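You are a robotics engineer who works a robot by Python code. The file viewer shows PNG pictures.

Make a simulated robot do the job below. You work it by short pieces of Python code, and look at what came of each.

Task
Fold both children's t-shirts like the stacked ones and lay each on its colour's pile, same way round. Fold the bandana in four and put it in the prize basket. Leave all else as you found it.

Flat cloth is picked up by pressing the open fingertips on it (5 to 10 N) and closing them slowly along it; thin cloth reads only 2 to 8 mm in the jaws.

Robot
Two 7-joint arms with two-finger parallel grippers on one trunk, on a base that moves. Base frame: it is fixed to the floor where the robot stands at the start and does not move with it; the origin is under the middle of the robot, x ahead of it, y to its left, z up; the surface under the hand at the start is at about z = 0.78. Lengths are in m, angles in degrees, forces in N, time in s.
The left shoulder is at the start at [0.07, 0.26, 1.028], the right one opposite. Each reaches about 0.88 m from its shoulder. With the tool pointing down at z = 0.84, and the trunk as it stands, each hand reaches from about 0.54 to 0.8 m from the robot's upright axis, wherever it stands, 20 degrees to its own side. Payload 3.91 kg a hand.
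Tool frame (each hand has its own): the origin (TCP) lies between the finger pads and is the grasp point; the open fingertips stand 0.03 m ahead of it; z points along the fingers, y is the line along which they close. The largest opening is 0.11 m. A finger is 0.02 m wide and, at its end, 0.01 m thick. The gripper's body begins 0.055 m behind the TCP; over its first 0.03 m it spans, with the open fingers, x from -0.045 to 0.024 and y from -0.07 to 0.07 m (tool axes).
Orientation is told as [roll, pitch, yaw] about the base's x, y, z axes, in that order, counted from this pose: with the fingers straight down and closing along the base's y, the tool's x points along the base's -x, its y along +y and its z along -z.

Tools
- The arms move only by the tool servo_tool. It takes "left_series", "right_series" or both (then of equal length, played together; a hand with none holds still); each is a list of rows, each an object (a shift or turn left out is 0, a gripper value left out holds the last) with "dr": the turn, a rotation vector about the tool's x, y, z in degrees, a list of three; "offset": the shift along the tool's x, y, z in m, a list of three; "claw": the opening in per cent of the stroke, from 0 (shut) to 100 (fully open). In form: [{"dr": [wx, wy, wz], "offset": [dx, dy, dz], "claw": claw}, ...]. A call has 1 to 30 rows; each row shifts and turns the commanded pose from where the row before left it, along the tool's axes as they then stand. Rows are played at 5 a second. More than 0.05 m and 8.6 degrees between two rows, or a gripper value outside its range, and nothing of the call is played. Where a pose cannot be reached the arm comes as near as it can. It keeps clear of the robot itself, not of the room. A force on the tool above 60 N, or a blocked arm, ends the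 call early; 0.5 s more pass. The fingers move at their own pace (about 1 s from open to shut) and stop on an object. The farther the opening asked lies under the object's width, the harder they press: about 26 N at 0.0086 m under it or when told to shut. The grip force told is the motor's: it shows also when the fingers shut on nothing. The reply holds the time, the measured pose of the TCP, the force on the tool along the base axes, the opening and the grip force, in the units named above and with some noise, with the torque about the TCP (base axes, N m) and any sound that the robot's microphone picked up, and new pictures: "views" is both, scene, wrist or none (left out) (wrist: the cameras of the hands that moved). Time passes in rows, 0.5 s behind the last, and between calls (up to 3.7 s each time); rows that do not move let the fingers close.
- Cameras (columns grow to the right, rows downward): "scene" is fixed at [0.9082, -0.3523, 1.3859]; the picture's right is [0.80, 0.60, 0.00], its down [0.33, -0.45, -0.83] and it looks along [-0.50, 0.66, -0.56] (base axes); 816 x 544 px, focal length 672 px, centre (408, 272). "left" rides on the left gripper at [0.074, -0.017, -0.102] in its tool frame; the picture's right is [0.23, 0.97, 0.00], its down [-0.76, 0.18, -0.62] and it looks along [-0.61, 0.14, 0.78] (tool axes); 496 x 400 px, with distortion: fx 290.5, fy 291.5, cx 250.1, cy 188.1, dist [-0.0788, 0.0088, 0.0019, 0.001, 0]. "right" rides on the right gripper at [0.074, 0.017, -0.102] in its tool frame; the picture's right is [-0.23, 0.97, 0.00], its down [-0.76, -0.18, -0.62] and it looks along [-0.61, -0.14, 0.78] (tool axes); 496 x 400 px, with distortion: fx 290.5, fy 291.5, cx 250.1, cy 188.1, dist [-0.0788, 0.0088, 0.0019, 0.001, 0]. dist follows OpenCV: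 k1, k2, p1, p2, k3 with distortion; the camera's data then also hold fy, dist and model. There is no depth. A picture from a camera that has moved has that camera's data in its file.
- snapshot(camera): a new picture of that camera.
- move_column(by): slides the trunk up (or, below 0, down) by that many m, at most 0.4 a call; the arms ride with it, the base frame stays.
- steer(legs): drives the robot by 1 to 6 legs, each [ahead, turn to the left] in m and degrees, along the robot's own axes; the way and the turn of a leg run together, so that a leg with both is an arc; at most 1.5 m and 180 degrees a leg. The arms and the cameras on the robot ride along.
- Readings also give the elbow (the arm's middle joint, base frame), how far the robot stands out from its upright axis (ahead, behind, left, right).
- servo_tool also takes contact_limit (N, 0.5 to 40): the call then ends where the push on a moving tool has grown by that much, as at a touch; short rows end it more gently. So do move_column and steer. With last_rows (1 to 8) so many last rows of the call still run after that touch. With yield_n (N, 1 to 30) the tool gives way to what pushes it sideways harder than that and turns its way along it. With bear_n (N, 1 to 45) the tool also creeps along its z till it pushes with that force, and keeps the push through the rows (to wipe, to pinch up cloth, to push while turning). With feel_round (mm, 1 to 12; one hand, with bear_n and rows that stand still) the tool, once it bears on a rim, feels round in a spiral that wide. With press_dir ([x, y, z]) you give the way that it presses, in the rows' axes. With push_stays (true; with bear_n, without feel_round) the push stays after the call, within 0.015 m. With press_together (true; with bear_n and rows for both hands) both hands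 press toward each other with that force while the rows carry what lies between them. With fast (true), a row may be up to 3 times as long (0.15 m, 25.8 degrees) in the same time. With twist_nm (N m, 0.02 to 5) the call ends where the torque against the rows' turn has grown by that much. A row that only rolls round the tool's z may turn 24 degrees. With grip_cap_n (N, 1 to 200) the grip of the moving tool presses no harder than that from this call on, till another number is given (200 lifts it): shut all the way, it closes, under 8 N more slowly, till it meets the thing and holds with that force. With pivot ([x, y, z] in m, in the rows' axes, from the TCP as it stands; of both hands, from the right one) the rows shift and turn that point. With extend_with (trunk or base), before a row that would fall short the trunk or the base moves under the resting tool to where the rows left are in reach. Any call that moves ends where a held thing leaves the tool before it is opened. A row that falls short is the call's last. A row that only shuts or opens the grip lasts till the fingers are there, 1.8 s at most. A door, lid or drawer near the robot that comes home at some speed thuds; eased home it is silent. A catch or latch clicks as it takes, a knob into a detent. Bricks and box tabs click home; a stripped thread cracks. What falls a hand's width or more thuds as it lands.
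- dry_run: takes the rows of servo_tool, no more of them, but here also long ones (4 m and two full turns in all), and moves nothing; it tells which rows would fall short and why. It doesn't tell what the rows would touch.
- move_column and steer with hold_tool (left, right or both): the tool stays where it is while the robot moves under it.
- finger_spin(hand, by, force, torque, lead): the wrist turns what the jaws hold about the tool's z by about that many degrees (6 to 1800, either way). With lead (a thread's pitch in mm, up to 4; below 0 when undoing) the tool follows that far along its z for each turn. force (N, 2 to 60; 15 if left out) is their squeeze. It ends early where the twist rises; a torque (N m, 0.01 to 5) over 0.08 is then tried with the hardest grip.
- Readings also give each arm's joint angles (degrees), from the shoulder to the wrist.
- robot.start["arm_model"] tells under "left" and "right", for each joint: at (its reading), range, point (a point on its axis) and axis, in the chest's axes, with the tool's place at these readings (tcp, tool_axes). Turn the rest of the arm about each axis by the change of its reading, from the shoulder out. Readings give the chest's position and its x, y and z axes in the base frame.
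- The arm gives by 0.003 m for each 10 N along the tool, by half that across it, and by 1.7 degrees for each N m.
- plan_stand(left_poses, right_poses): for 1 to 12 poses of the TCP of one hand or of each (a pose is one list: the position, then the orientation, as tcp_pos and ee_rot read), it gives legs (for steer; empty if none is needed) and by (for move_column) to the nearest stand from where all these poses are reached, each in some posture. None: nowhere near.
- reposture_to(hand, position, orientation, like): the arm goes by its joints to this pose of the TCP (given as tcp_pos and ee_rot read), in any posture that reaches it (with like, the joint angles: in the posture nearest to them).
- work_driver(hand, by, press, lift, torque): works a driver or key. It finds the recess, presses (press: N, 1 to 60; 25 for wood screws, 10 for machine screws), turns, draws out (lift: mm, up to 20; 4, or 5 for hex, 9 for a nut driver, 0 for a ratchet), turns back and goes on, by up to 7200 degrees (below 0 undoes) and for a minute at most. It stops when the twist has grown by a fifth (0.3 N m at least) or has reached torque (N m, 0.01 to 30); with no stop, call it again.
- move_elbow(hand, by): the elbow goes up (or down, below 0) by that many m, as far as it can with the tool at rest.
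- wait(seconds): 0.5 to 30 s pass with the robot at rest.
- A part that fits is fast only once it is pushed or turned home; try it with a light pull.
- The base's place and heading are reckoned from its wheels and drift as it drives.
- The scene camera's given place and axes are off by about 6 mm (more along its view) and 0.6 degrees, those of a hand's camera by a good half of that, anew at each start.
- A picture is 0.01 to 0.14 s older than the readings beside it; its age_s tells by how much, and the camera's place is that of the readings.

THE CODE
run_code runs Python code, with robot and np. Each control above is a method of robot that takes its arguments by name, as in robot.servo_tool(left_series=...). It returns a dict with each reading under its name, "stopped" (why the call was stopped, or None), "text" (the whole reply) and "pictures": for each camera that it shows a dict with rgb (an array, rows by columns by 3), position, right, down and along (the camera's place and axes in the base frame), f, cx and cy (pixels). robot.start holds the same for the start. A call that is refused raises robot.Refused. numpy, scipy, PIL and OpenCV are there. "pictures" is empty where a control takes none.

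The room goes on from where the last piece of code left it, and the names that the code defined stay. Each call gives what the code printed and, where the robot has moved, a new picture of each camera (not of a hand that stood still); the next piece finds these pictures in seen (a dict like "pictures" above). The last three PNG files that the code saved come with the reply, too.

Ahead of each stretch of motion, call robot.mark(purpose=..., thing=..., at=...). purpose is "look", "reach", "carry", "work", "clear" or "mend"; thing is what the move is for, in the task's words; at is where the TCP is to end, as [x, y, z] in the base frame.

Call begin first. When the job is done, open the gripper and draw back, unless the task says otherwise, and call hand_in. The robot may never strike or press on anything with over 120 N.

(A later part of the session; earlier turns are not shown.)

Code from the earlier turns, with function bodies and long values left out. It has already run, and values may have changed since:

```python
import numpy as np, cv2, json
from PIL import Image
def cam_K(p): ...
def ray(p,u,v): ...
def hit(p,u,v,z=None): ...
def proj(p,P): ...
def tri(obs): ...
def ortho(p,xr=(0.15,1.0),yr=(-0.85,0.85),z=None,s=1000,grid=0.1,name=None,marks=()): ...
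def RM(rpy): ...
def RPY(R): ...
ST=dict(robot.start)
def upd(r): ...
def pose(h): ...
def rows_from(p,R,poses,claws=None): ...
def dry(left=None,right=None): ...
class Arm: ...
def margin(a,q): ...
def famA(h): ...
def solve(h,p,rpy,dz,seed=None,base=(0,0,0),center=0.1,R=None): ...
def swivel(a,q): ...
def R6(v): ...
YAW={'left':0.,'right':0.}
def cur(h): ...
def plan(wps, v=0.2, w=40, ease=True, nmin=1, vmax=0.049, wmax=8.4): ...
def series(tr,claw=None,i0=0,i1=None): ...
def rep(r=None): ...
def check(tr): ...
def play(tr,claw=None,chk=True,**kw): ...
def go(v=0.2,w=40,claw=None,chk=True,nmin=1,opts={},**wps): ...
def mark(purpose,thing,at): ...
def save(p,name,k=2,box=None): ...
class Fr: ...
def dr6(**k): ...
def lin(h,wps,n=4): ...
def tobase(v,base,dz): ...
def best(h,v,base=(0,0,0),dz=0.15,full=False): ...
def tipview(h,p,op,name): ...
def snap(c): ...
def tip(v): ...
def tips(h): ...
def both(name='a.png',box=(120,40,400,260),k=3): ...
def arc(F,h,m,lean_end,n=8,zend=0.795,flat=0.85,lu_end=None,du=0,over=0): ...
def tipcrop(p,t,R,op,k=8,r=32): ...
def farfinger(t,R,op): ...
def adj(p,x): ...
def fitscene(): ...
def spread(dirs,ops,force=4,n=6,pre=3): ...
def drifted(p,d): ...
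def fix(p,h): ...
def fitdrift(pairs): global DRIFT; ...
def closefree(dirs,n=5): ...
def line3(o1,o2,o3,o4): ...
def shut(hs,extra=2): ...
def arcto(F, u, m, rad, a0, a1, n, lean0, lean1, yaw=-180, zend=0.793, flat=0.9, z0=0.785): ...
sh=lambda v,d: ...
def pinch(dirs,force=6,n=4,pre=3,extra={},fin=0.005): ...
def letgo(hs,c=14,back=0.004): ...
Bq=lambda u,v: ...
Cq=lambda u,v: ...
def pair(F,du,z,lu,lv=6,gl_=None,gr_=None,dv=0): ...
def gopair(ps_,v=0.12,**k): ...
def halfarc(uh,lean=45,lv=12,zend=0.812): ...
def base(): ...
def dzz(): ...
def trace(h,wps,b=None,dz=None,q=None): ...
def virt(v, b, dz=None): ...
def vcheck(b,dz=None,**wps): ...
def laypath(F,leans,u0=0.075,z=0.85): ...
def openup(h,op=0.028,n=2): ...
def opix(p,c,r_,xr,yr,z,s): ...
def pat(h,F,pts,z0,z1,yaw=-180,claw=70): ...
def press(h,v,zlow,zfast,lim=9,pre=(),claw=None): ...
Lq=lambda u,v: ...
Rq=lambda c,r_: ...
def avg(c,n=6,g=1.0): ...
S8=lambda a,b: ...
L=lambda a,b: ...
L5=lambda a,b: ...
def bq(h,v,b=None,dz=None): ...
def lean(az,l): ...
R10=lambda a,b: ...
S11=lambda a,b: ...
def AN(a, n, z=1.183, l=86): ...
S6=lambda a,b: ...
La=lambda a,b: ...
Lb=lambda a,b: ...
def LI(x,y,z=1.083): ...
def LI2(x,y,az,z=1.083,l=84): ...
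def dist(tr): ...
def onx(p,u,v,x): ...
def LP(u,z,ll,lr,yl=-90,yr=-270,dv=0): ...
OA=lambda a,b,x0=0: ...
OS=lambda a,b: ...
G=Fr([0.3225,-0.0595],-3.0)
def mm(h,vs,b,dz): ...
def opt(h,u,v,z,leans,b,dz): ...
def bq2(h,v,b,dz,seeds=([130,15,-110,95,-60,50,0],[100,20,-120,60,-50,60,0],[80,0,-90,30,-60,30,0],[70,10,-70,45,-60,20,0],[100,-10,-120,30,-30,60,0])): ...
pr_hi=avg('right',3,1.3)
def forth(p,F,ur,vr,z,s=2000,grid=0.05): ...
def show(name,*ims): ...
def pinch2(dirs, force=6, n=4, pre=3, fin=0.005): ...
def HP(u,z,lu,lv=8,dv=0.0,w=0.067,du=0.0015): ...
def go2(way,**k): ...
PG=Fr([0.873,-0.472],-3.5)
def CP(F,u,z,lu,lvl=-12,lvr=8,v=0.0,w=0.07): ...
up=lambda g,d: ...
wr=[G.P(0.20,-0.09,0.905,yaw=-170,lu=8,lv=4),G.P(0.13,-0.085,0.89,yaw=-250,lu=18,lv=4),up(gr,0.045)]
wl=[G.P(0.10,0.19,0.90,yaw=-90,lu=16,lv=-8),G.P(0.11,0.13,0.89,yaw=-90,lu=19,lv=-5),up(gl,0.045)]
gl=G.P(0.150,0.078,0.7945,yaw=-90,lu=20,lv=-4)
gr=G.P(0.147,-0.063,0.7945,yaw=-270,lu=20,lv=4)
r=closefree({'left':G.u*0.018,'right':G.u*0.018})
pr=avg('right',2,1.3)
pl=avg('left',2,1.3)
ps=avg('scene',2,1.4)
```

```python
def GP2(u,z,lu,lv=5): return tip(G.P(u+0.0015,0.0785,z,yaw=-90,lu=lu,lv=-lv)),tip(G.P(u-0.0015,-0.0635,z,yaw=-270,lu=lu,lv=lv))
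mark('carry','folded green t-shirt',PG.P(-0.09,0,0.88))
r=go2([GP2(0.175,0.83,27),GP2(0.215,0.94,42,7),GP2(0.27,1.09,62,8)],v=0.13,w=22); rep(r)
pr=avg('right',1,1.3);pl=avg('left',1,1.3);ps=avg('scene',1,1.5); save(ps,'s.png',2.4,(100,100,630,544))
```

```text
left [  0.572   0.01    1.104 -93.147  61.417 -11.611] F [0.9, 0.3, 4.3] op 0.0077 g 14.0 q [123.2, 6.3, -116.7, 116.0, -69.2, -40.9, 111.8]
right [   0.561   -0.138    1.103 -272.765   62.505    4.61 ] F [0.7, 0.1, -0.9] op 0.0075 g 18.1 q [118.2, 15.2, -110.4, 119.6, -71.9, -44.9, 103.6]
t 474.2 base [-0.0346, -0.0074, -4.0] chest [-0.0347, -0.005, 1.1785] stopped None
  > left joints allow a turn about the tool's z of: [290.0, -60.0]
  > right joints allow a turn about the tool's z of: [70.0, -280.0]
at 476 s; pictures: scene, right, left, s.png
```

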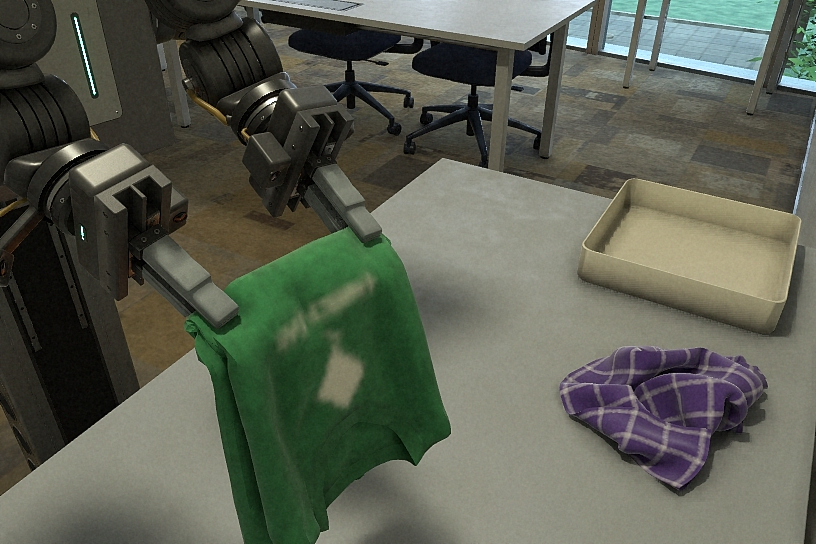

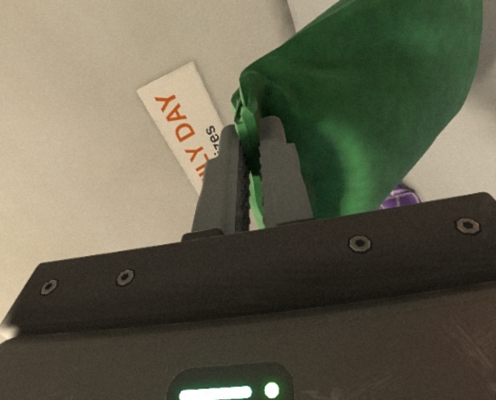

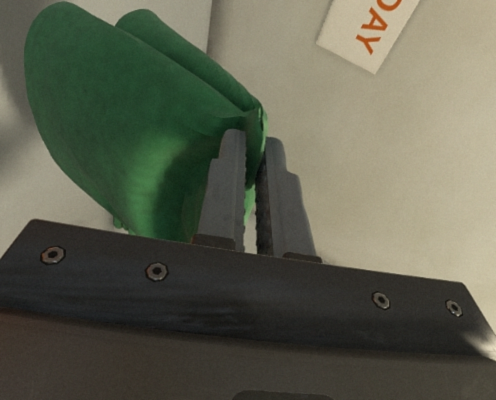

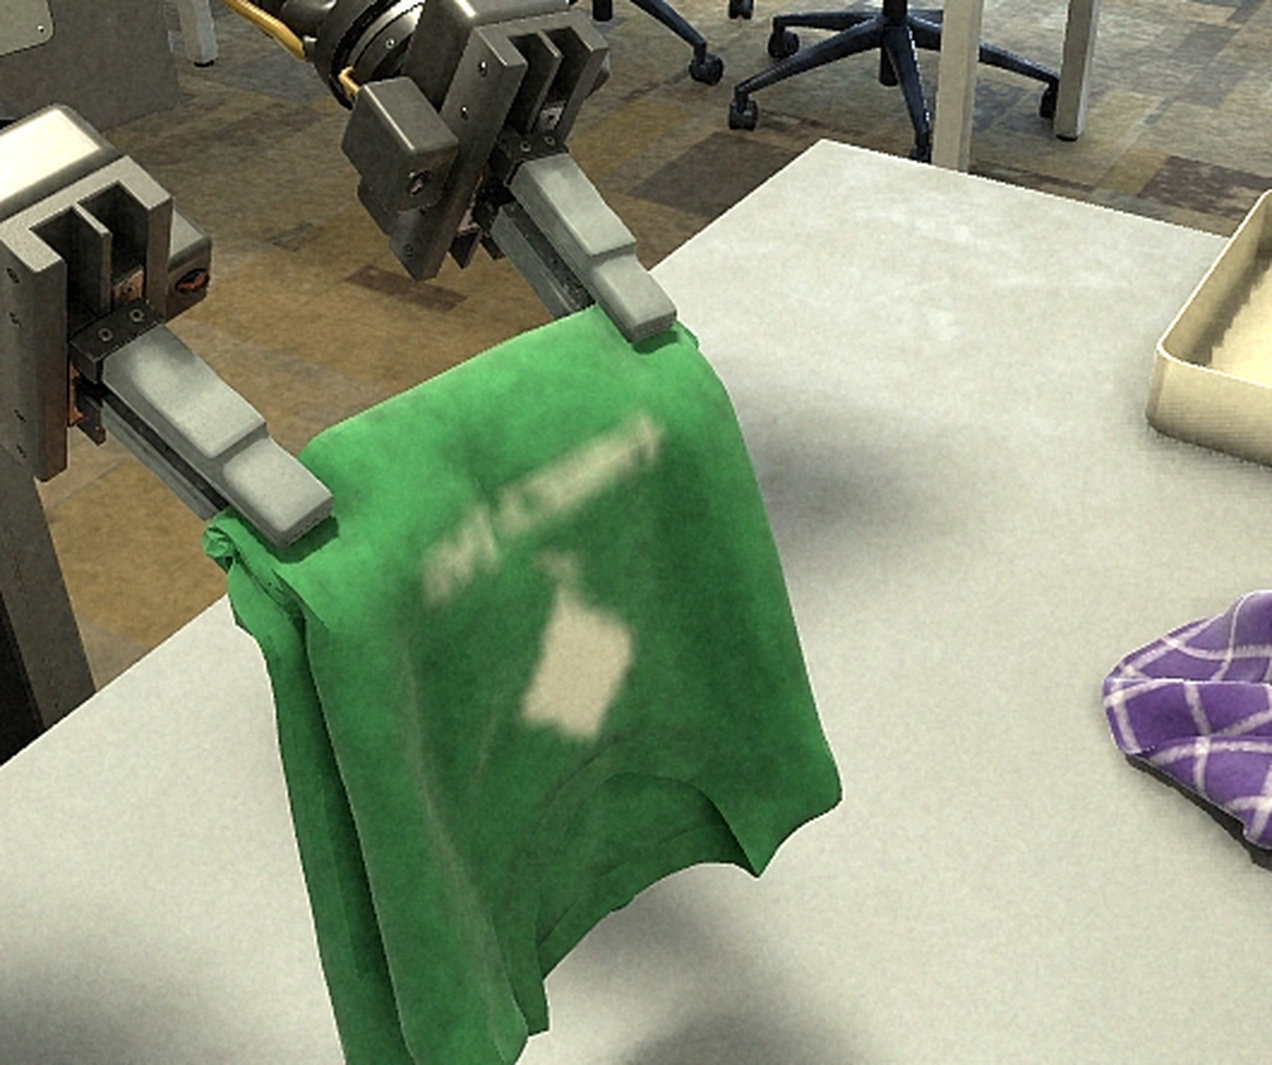

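```python
pr=avg('right',3,1.5);pl=avg('left',3,1.5);ps=avg('scene',2,1.5)
show('b.png',np.array(Image.fromarray(pl['rgb'][:260,0:300]).resize((900,780))),np.array(Image.fromarray(pr['rgb'][:260,196:]).resize((900,780))))
TLh,TRh=tips('left'),tips('right');print(np.round(G.inv(TLh),3),TLh[2])
def onv(p,u,v,vv,F=G):
    r_=ray(p,u,v);o=np.r_[F(0,vv),0];n=np.r_[F.v,0];t=((o-p['position'])@n)/(r_@n);X=p['position']+t*r_;return np.r_[F.inv(X),X[2]].round(3)
print('L shoulder',onv(ps,450,432,0.085),onv(ps,450,432,0.095),'collar L',onv(ps,416,464,0.05))
for uv in [(60,2),(25,50),(140,10),(120,22)]: print(uv,onv(pl,*uv,0.10),onv(pl,*uv,0.085))
```

```text
[0.272 0.079] 1.0900499757054465
L shoulder [0.363 0.085 0.924] [0.356 0.095 0.91 ] collar L [0.353 0.05  0.904]
(60, 2) [0.273 0.1   0.946] [0.298 0.085 0.907]
(25, 50) [0.223 0.1   0.992] [0.238 0.085 0.963]
(140, 10) [0.313 0.1   0.97 ] [0.348 0.085 0.937]
(120, 22) [0.286 0.1   0.982] [0.314 0.085 0.951]
at 476 s; pictures: b.png
```

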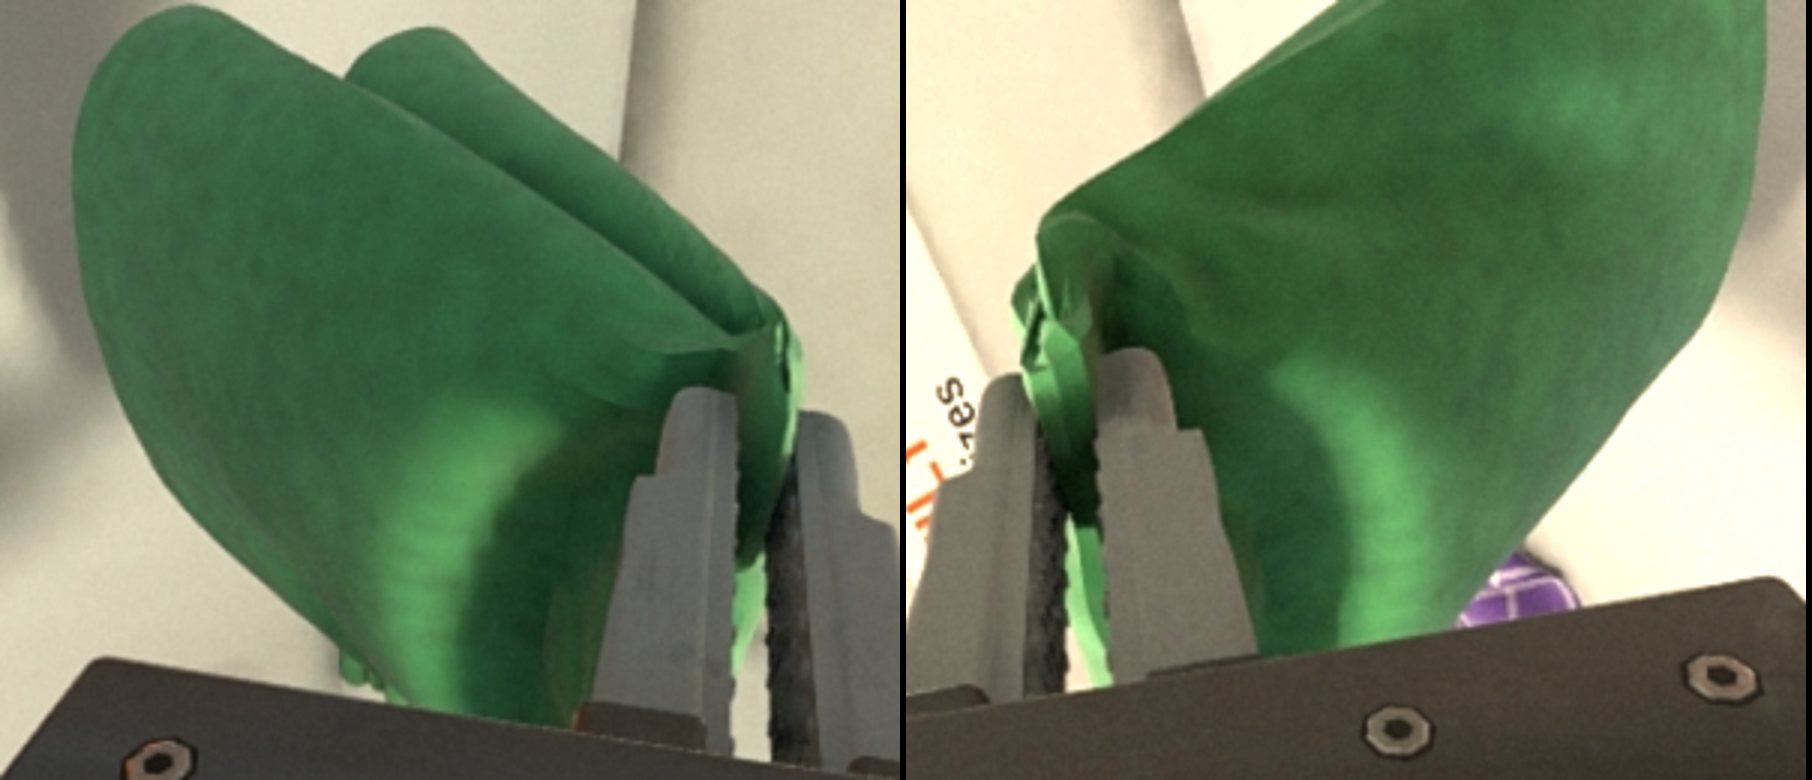

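```python
def CP(F,u,z,lu,lvl=-12,lvr=8,v=0.0,w=0.071,yl=-90,yr=-270): return tip(F.P(u,v+w,z,yaw=yl,lu=lu,lv=lvl)),tip(F.P(u,v-w,z,yaw=yr,lu=lu,lv=lvr))
layway=lambda F:[CP(F,0.135,1.09,70,-20,0),CP(F,0.12,1.035,66,-20,0),CP(F,0.04,0.965,50,-16,2),CP(F,-0.04,0.895,34,-12,3),CP(F,-0.085,0.852,26,-10,3)]
for bb in [(0.189,-0.109,-20),(0.175,-0.13,-20),(0.175,-0.16,-18)]:
    ww=layway(PG)
    print(bb,[(bq2('left',l,bb,0.15)[0],bq2('right',r_,bb,0.15)[0]) for l,r_ in ww],vcheck(bb,left=[w[0] for w in ww],right=[w[1] for w in ww])[:300])
```

```text
(0.189, -0.109, -20) [(20, 38), (21, 40), (20, 44), (15, 34), (13, 30)] every row is in reach
(0.175, -0.13, -20) [(23, 34), (24, 36), (23, 43), (18, 33), (16, 30)] every row is in reach
(0.175, -0.16, -18) [(26, 37), (26, 39), (25, 43), (20, 32), (18, 29)] every row is in reach
at 476 s; pictures: scene
```

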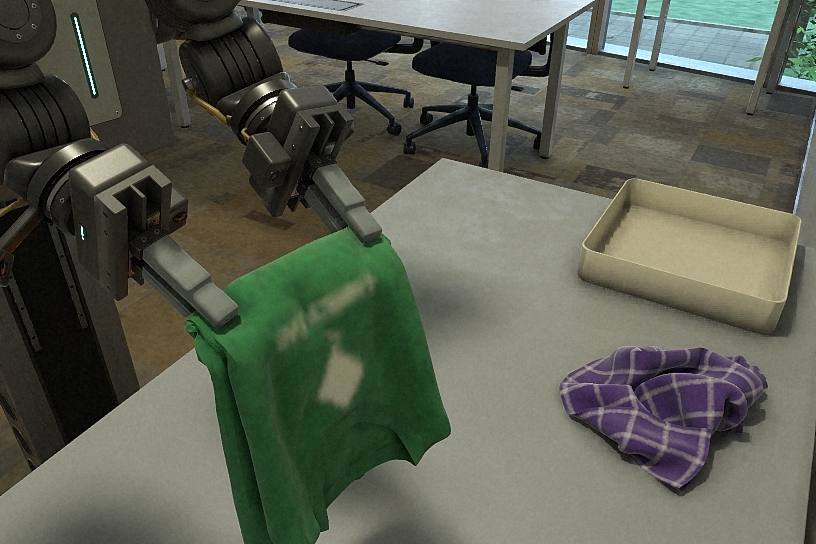

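```python
b=base();res={}
for th,Lg in [(-21,0.205),(-23,0.215),(-19,0.22)]:
    c=Lg*np.sinc(np.radians(th)/2/np.pi);d=np.radians(b[2]+th/2);bb=(b[0]+c*np.cos(d),b[1]+c*np.sin(d),b[2]+th)
    ww=layway(PG);t=vcheck(bb,left=[w[0] for w in ww],right=[w[1] for w in ww])
    print(th,Lg,np.round(bb,3),[(bq2('left',l,bb,0.15)[0],bq2('right',r_,bb,0.15)[0]) for l,r_ in ww],t[:200])
```

```text
-21 0.205 [  0.163  -0.058 -25.   ] [(14, -24), (16, -17), (18, 31), (14, 36), (11, 32)] right hand would fall short: row 11, 12, 13 (row 11: joint 3 at its end (1 is at the shoulder); short by 0.007 m and 0.0 degrees; another posture of the arm reaches the last pose; with extend_with the
-23 0.215 [  0.171  -0.064 -27.   ] [(23, -24), (24, -16), (23, 29), (17, 35), (15, 32)] right hand would fall short: row 11, 12, 13 (row 11: the arm is stretched; short by 0.012 m and 1.0 degrees; another posture of the arm reaches the last pose; with extend_with the robot looks for a pl
-19 0.22 [  0.178  -0.059 -23.   ] [(12, 11), (14, 21), (16, 41), (11, 35), (8, 32)] every row is in reach
at 476 s; pictures: scene
```

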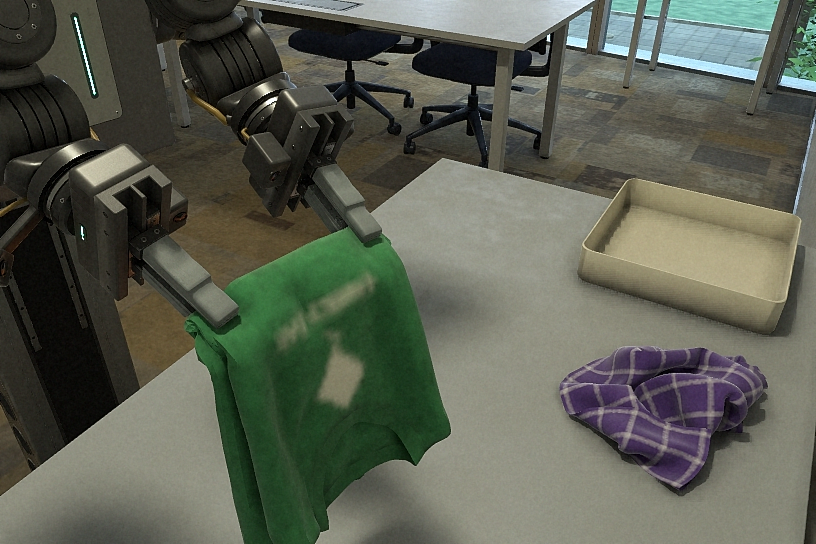

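```python
h0=base()[2]
r=upd(robot.steer(legs=[[0.06,-20],[0.17,2]]));dh=base()[2]-h0;YAW['left']+=dh;YAW['right']+=dh; rep(r)
pr=avg('right',2,1.3);pl=avg('left',2,1.3)
ww=layway(PG);print(check(plan({'left':[w[0] for w in ww],'right':[w[1] for w in ww]})))
```

```text
left [   0.761   -0.258    1.104 -110.979   54.949  -30.012] F [0.8, -0.1, 4.5] op 0.0077 g 13.9 q [123.1, 6.4, -116.7, 116.1, -69.3, -41.0, 111.9]
right [   0.705   -0.395    1.104 -290.672   60.989  -14.863] F [0.5, -0.2, -0.9] op 0.0075 g 18.2 q [118.2, 15.1, -110.4, 119.6, -72.0, -44.9, 103.8]
t 479.2 base [0.183, -0.0881, -21.7] chest [0.1794, -0.0853, 1.1785] stopped None
every row is in reach
at 481 s; pictures: scene, right, left
```

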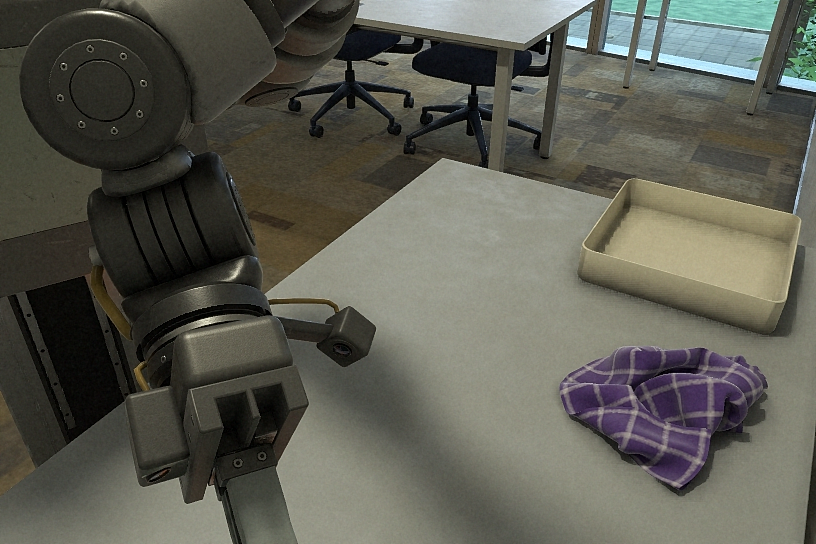

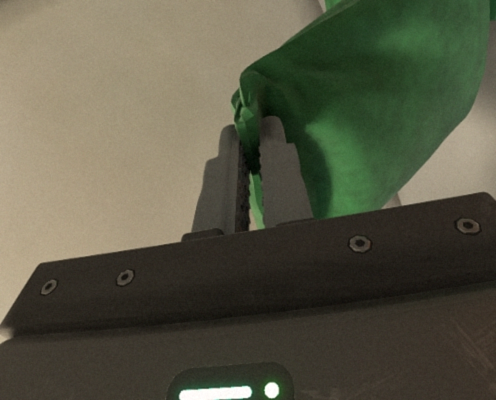

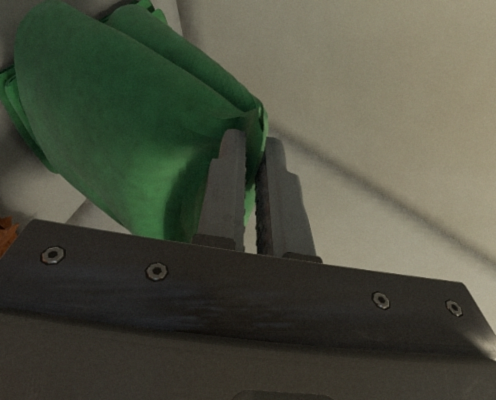

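```python
def overlay(p,F,hu,hv,zs=(0.828,0.785),k=2,g=1.0):
    im=np.array(Image.fromarray(np.clip(p['rgb']*g,0,255).astype(np.uint8)).resize((int(p['rgb'].shape[1]*k),int(p['rgb'].shape[0]*k)),Image.BICUBIC))
    for z,col in zip(zs,[(255,0,255),(0,255,255)]):
        c=[(-hu,hv),(hu,hv),(hu,-hv),(-hu,-hv),(-hu,hv)]
        for a,b_ in zip(c[:-1],c[1:]):
            for t in np.linspace(0,1,25):
                uv=proj(p,np.r_[F(a[0]+(b_[0]-a[0])*t,a[1]+(b_[1]-a[1])*t),z])
                if abs(uv).max()<3000: cv2.circle(im,tuple(((uv+.5)*k).astype(int)),1 if 0<t<1 else 4,col,-1)
    return im
pr=avg('right',2,1.3);pl=avg('left',2,1.3)
show('b.png',overlay(pl,PG,0.1185,0.0975,k=3,g=1.3)[:800,:800],overlay(pr,PG,0.1185,0.0975,k=3,g=1.2)[:800,700:])
```

```text
at 481 s; pictures: b.png
```

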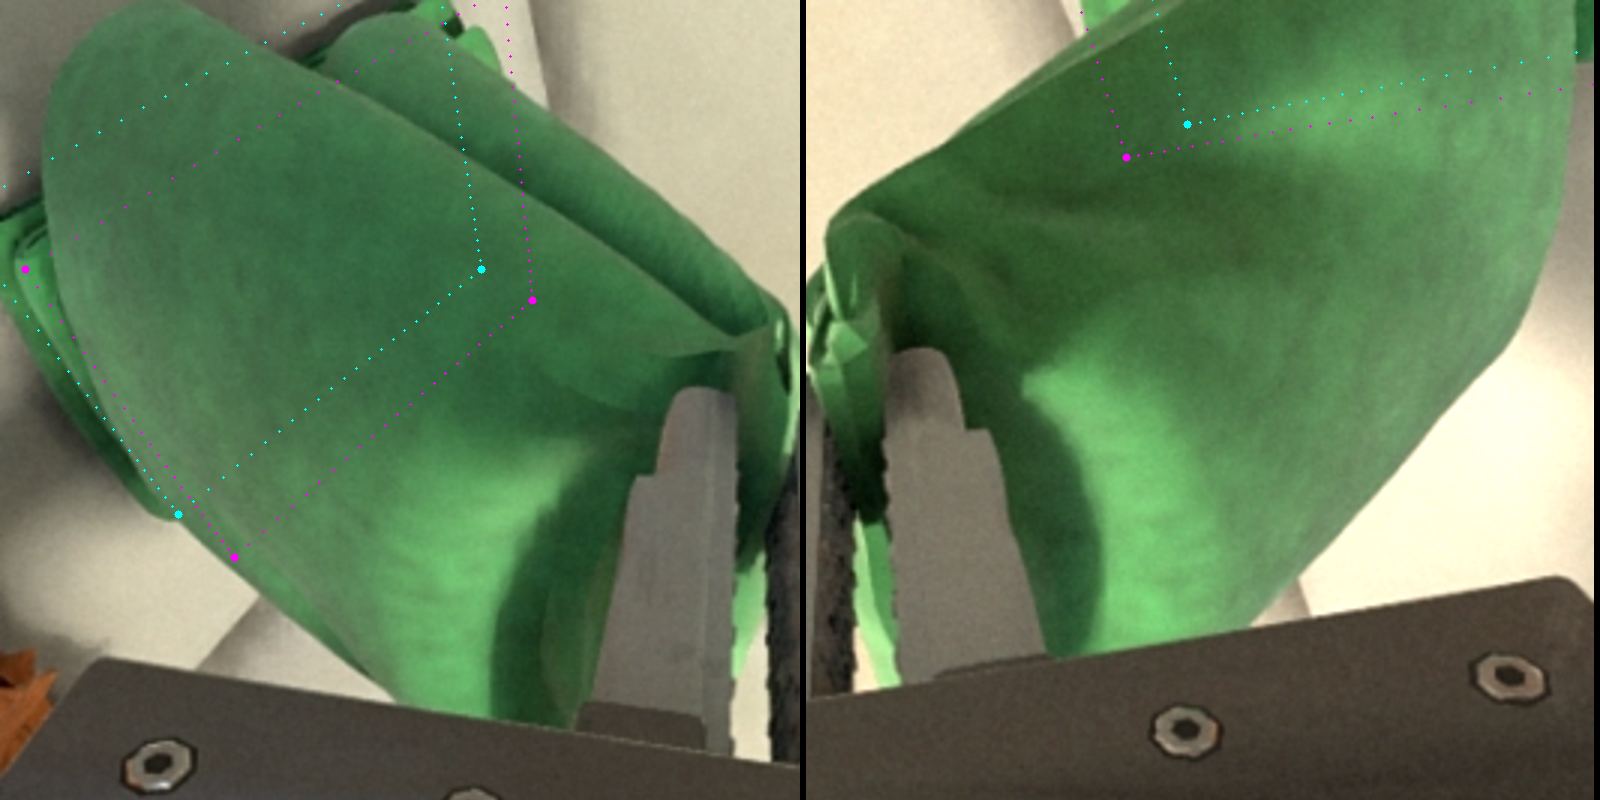

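```python
PG=Fr([0.871,-0.468],-3.5)
r=go2([CP(PG,0.02,1.095,62,-24,-6,v=0.05,yl=-98,yr=-278),CP(PG,0.118,1.065,68,-20,0)],v=0.09,w=15); rep(r)
```

```text
left [  0.967  -0.395   1.073 -93.613  66.466 -24.265] F [1.2, -0.5, 5.2] op 0.0077 g 14.0 q [100.2, -9.8, -121.3, 43.2, -36.7, -30.7, 73.1]
right [   0.957   -0.544    1.076 -273.533   67.763   -4.312] F [1.1, 0.2, -0.7] op 0.0075 g 18.2 q [97.3, 10.9, -116.2, 44.2, -13.9, -5.0, 26.8]
t 485.1 base [0.183, -0.0881, -21.7] chest [0.1805, -0.0859, 1.1795] stopped None
  > left joints allow a turn about the tool's z of: [270.0, -250.0]
  > right joints allow a turn about the tool's z of: [330.0, -220.0]
at 485 s; pictures: scene, right, left
```

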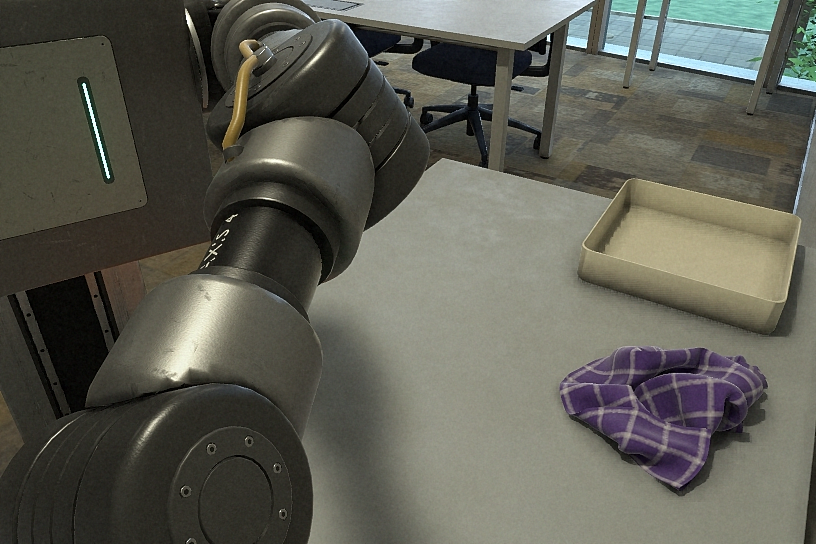

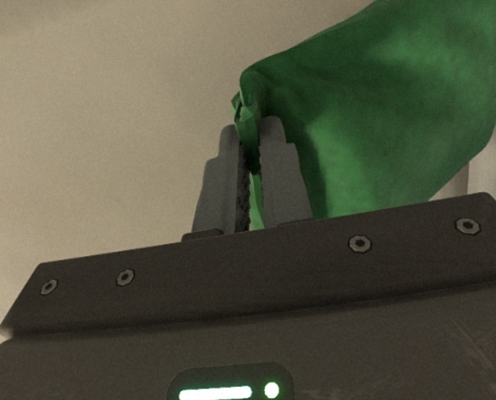

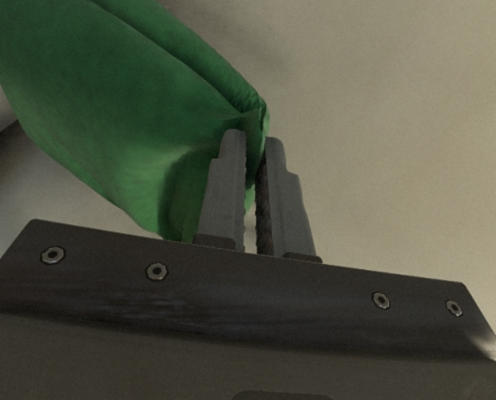

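```python
pr=avg('right',2,1.3);pl=avg('left',2,1.3)
show('b.png',overlay(pl,PG,0.1185,0.0975,k=3,g=1.3)[:800,:800],overlay(pr,PG,0.1185,0.0975,k=3,g=1.2)[:800,700:])
```

```text
at 486 s; pictures: b.png
```

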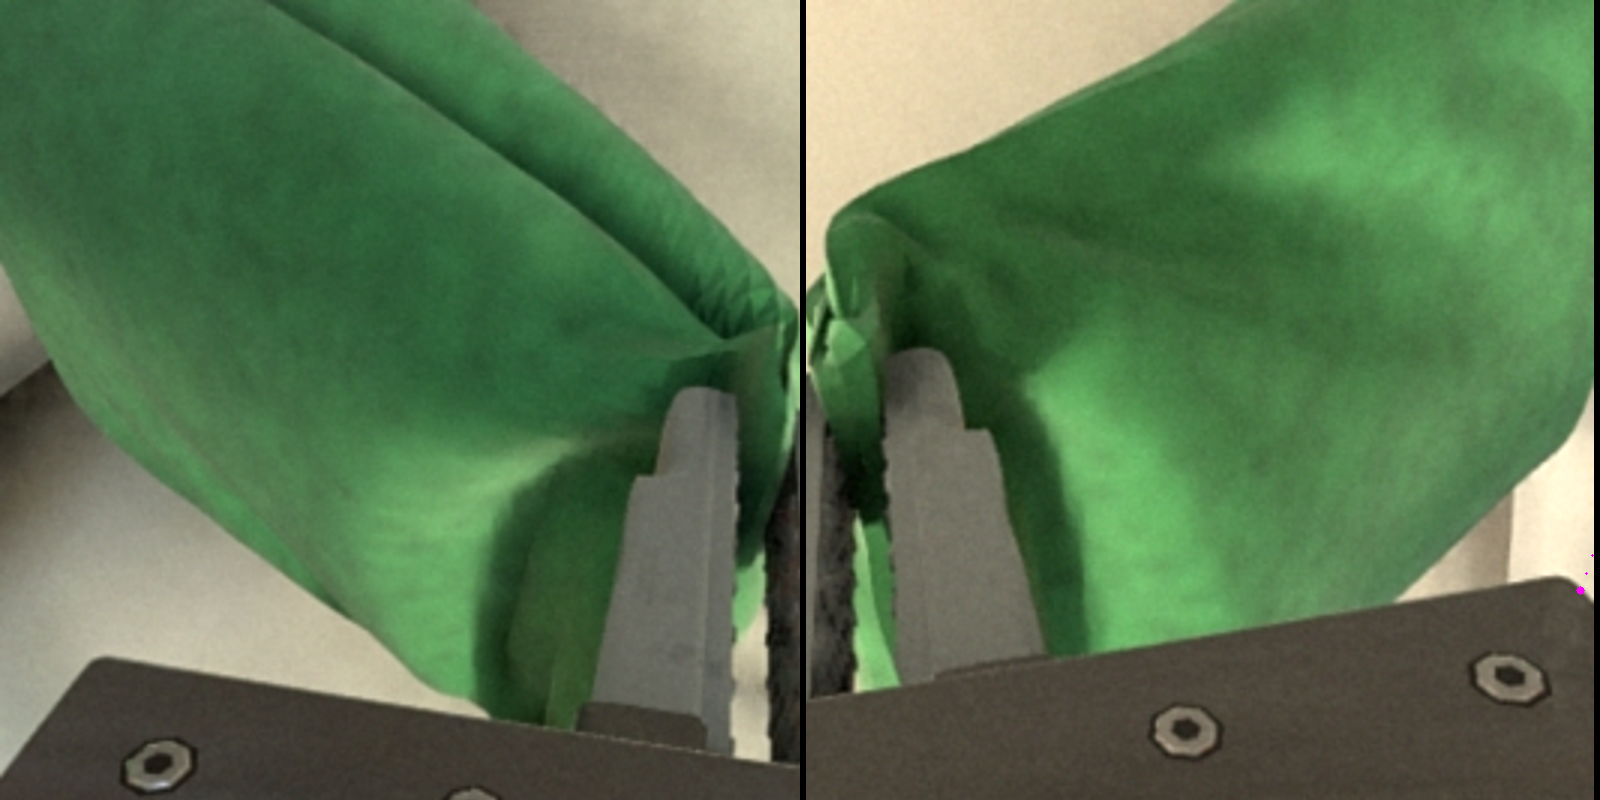

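```python
for vv in (-0.03,-0.06,-0.09): print('L cam',onv(pl,25,137,vv,PG),'R cam',onv(pr,486,147,-vv,PG))
way=[CP(PG,0.117,1.04,66,-20,0),CP(PG,0.085,1.012,60,-19,0),CP(PG,0.02,0.962,48,-16,2),CP(PG,-0.045,0.90,34,-12,3),CP(PG,-0.072,0.872,28,-10,3)]
r=go2(way,v=0.09,w=18); rep(r)
pr=avg('right',2,1.3);pl=avg('left',2,1.3)
show('b.png',overlay(pl,PG,0.1185,0.0975,k=2,g=1.2)[:560],overlay(pr,PG,0.1185,0.0975,k=2,g=1.1)[:560])
```

```text
L cam [ 0.098 -0.03   0.915] R cam [0.126 0.03  0.851]
L cam [ 0.111 -0.06   0.892] R cam [0.15  0.06  0.807]
L cam [ 0.124 -0.09   0.869] R cam [0.173 0.09  0.763]
left [  0.79   -0.387   0.898 -93.383  27.288 -11.626] F [0.2, -0.6, 2.0] op 0.0075 g 13.1 q [91.7, -12.4, -106.4, 52.4, -65.0, -15.5, 83.9]
right [   0.782   -0.535    0.898 -273.47    28.016    1.533] F [1.0, -0.4, -0.7] op 0.0075 g 18.0 q [98.8, 20.9, -121.8, 70.7, -40.1, 3.4, 37.3]
t 489.7 base [0.183, -0.0881, -21.7] chest [0.1807, -0.0856, 1.1781] stopped None
  > left joints allow a turn about the tool's z of: [280.0, -230.0]
  > right joints allow a turn about the tool's z of: [360.0, -220.0]
at 491 s; pictures: scene, right, left, b.png
```

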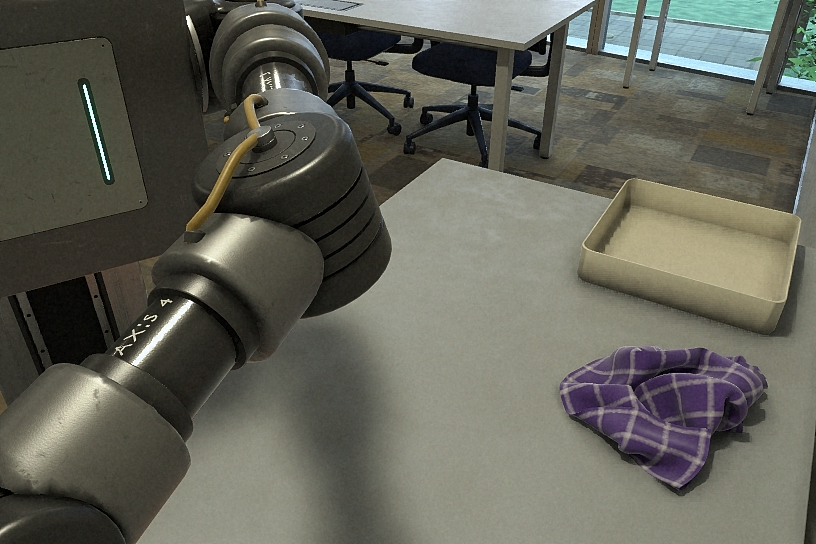

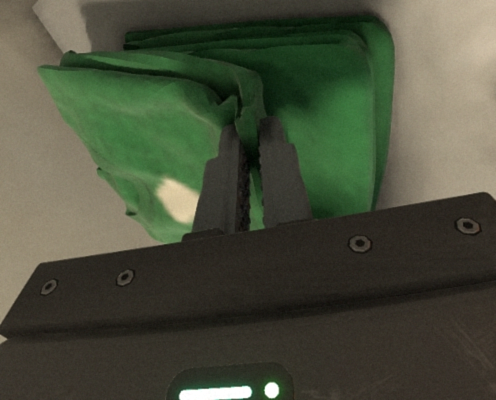

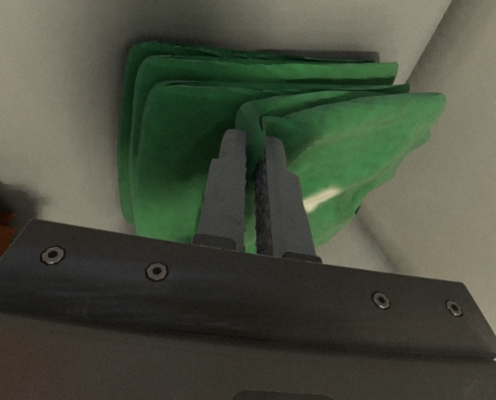

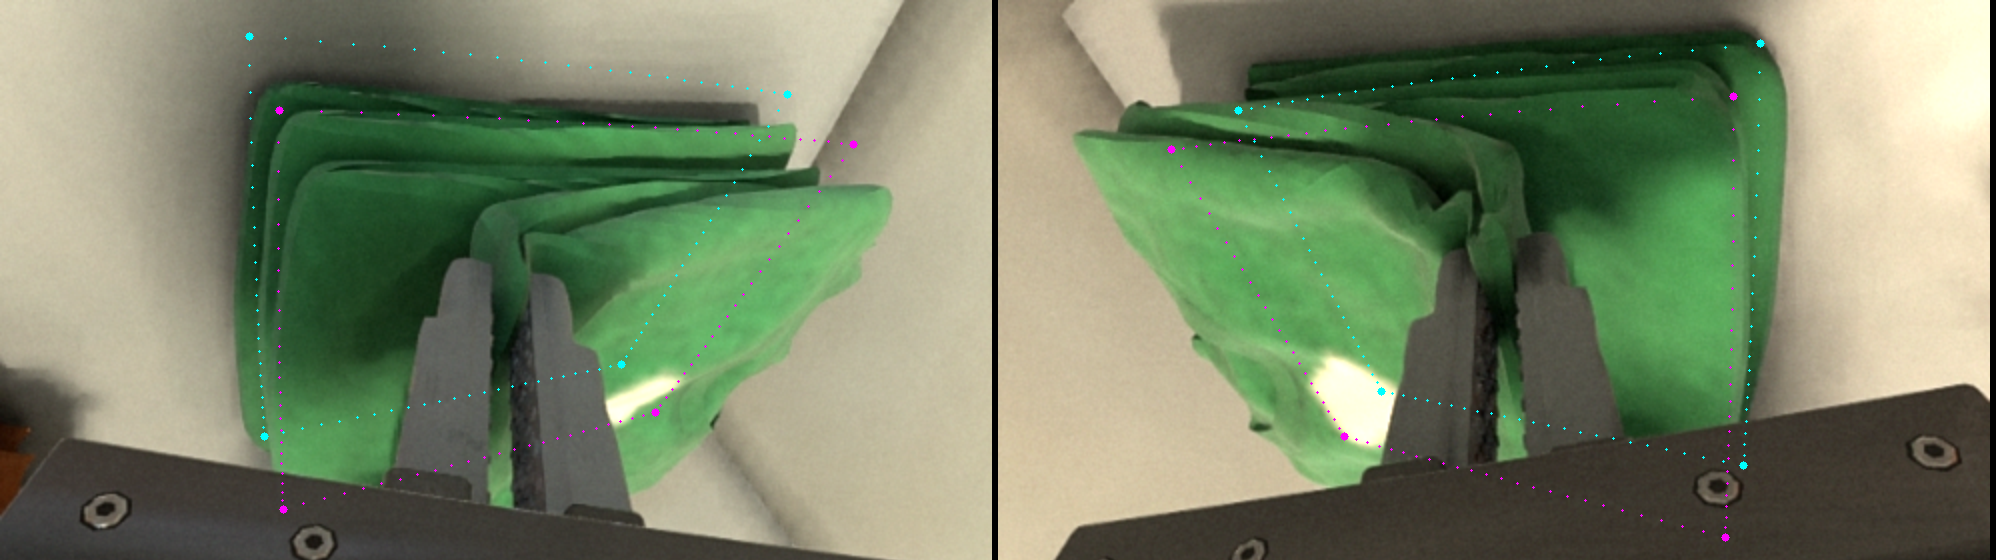

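```python
import inspect
print(tips('left'),tips('right'))
```

```text
[ 0.80355837 -0.39301927  0.87203115] [ 0.79568985 -0.53432908  0.87192583]
at 491 s; pictures: none, as the robot has not moved
```

```python
ps=avg('scene',3);pl=avg('left',3);pr=avg('right',3)
show('a.png',overlay(pl,PG,0.1185,0.0975),overlay(pr,PG,0.1185,0.0975))
show('b.png',ps['rgb'])
print(PG.inv(tips('left')),PG.inv(tips('right')))
```

```text
[-0.0718933   0.07072366] [-0.07112039 -0.07080293]
at 491 s; pictures: a.png, b.png
```

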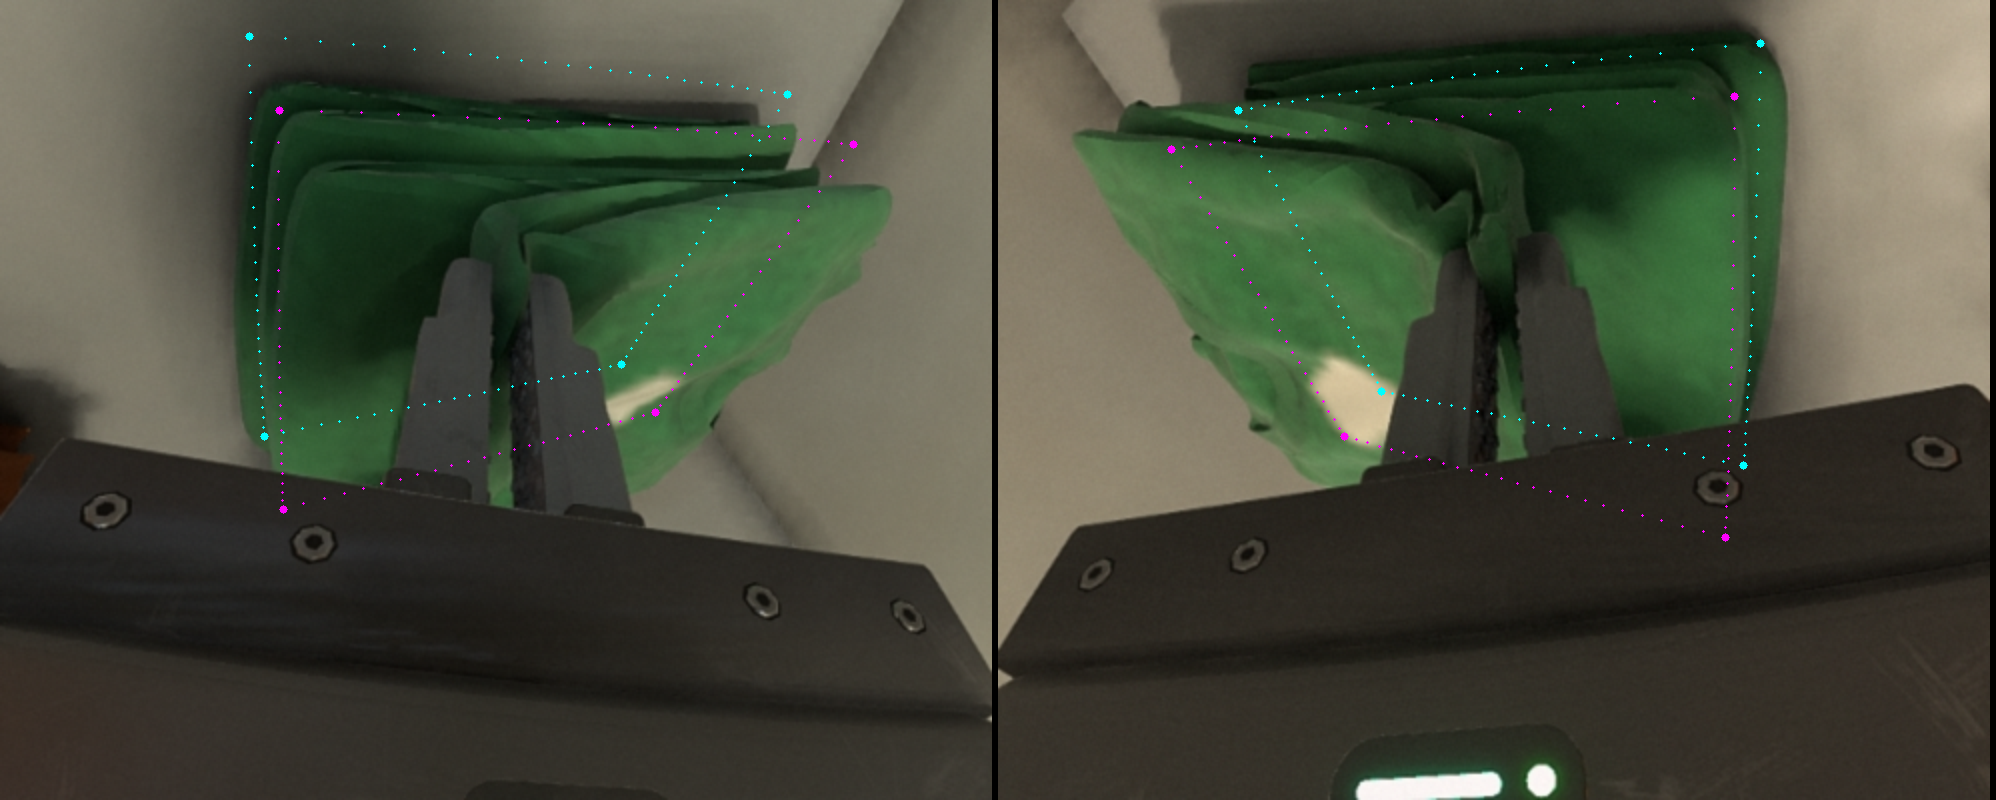

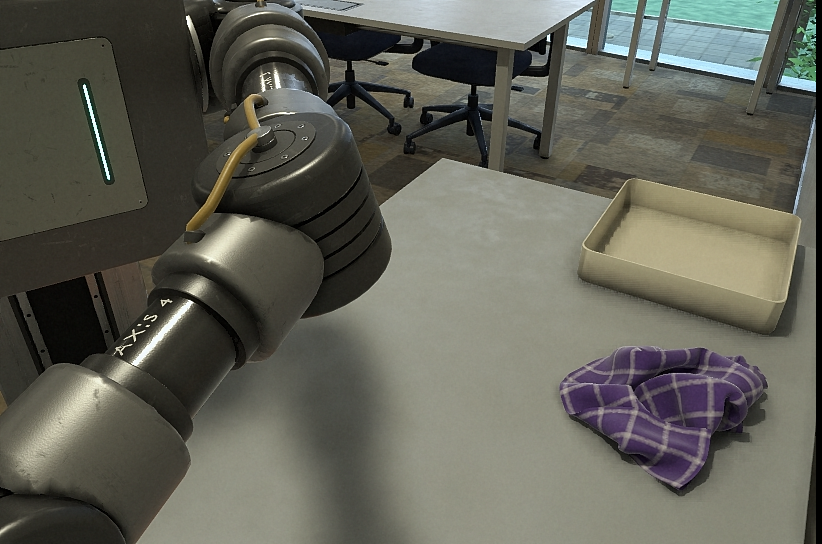

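```python
w=CP(PG,-0.088,0.850,26,-10,3,v=-0.009)
mark('carry','green t-shirt',w[1])
r=go2([w],v=0.04)
print(ST['left_wrist_force'],ST['right_wrist_force'])
pl=avg('left',3);pr=avg('right',3)
show('a.png',overlay(pl,PG,0.1185,0.0975),overlay(pr,PG,0.1185,0.0975))
```

```text
[3.1, 0.0, 7.3] [4.2, 1.4, 5.9]
at 494 s; pictures: scene, right, left, a.png
```

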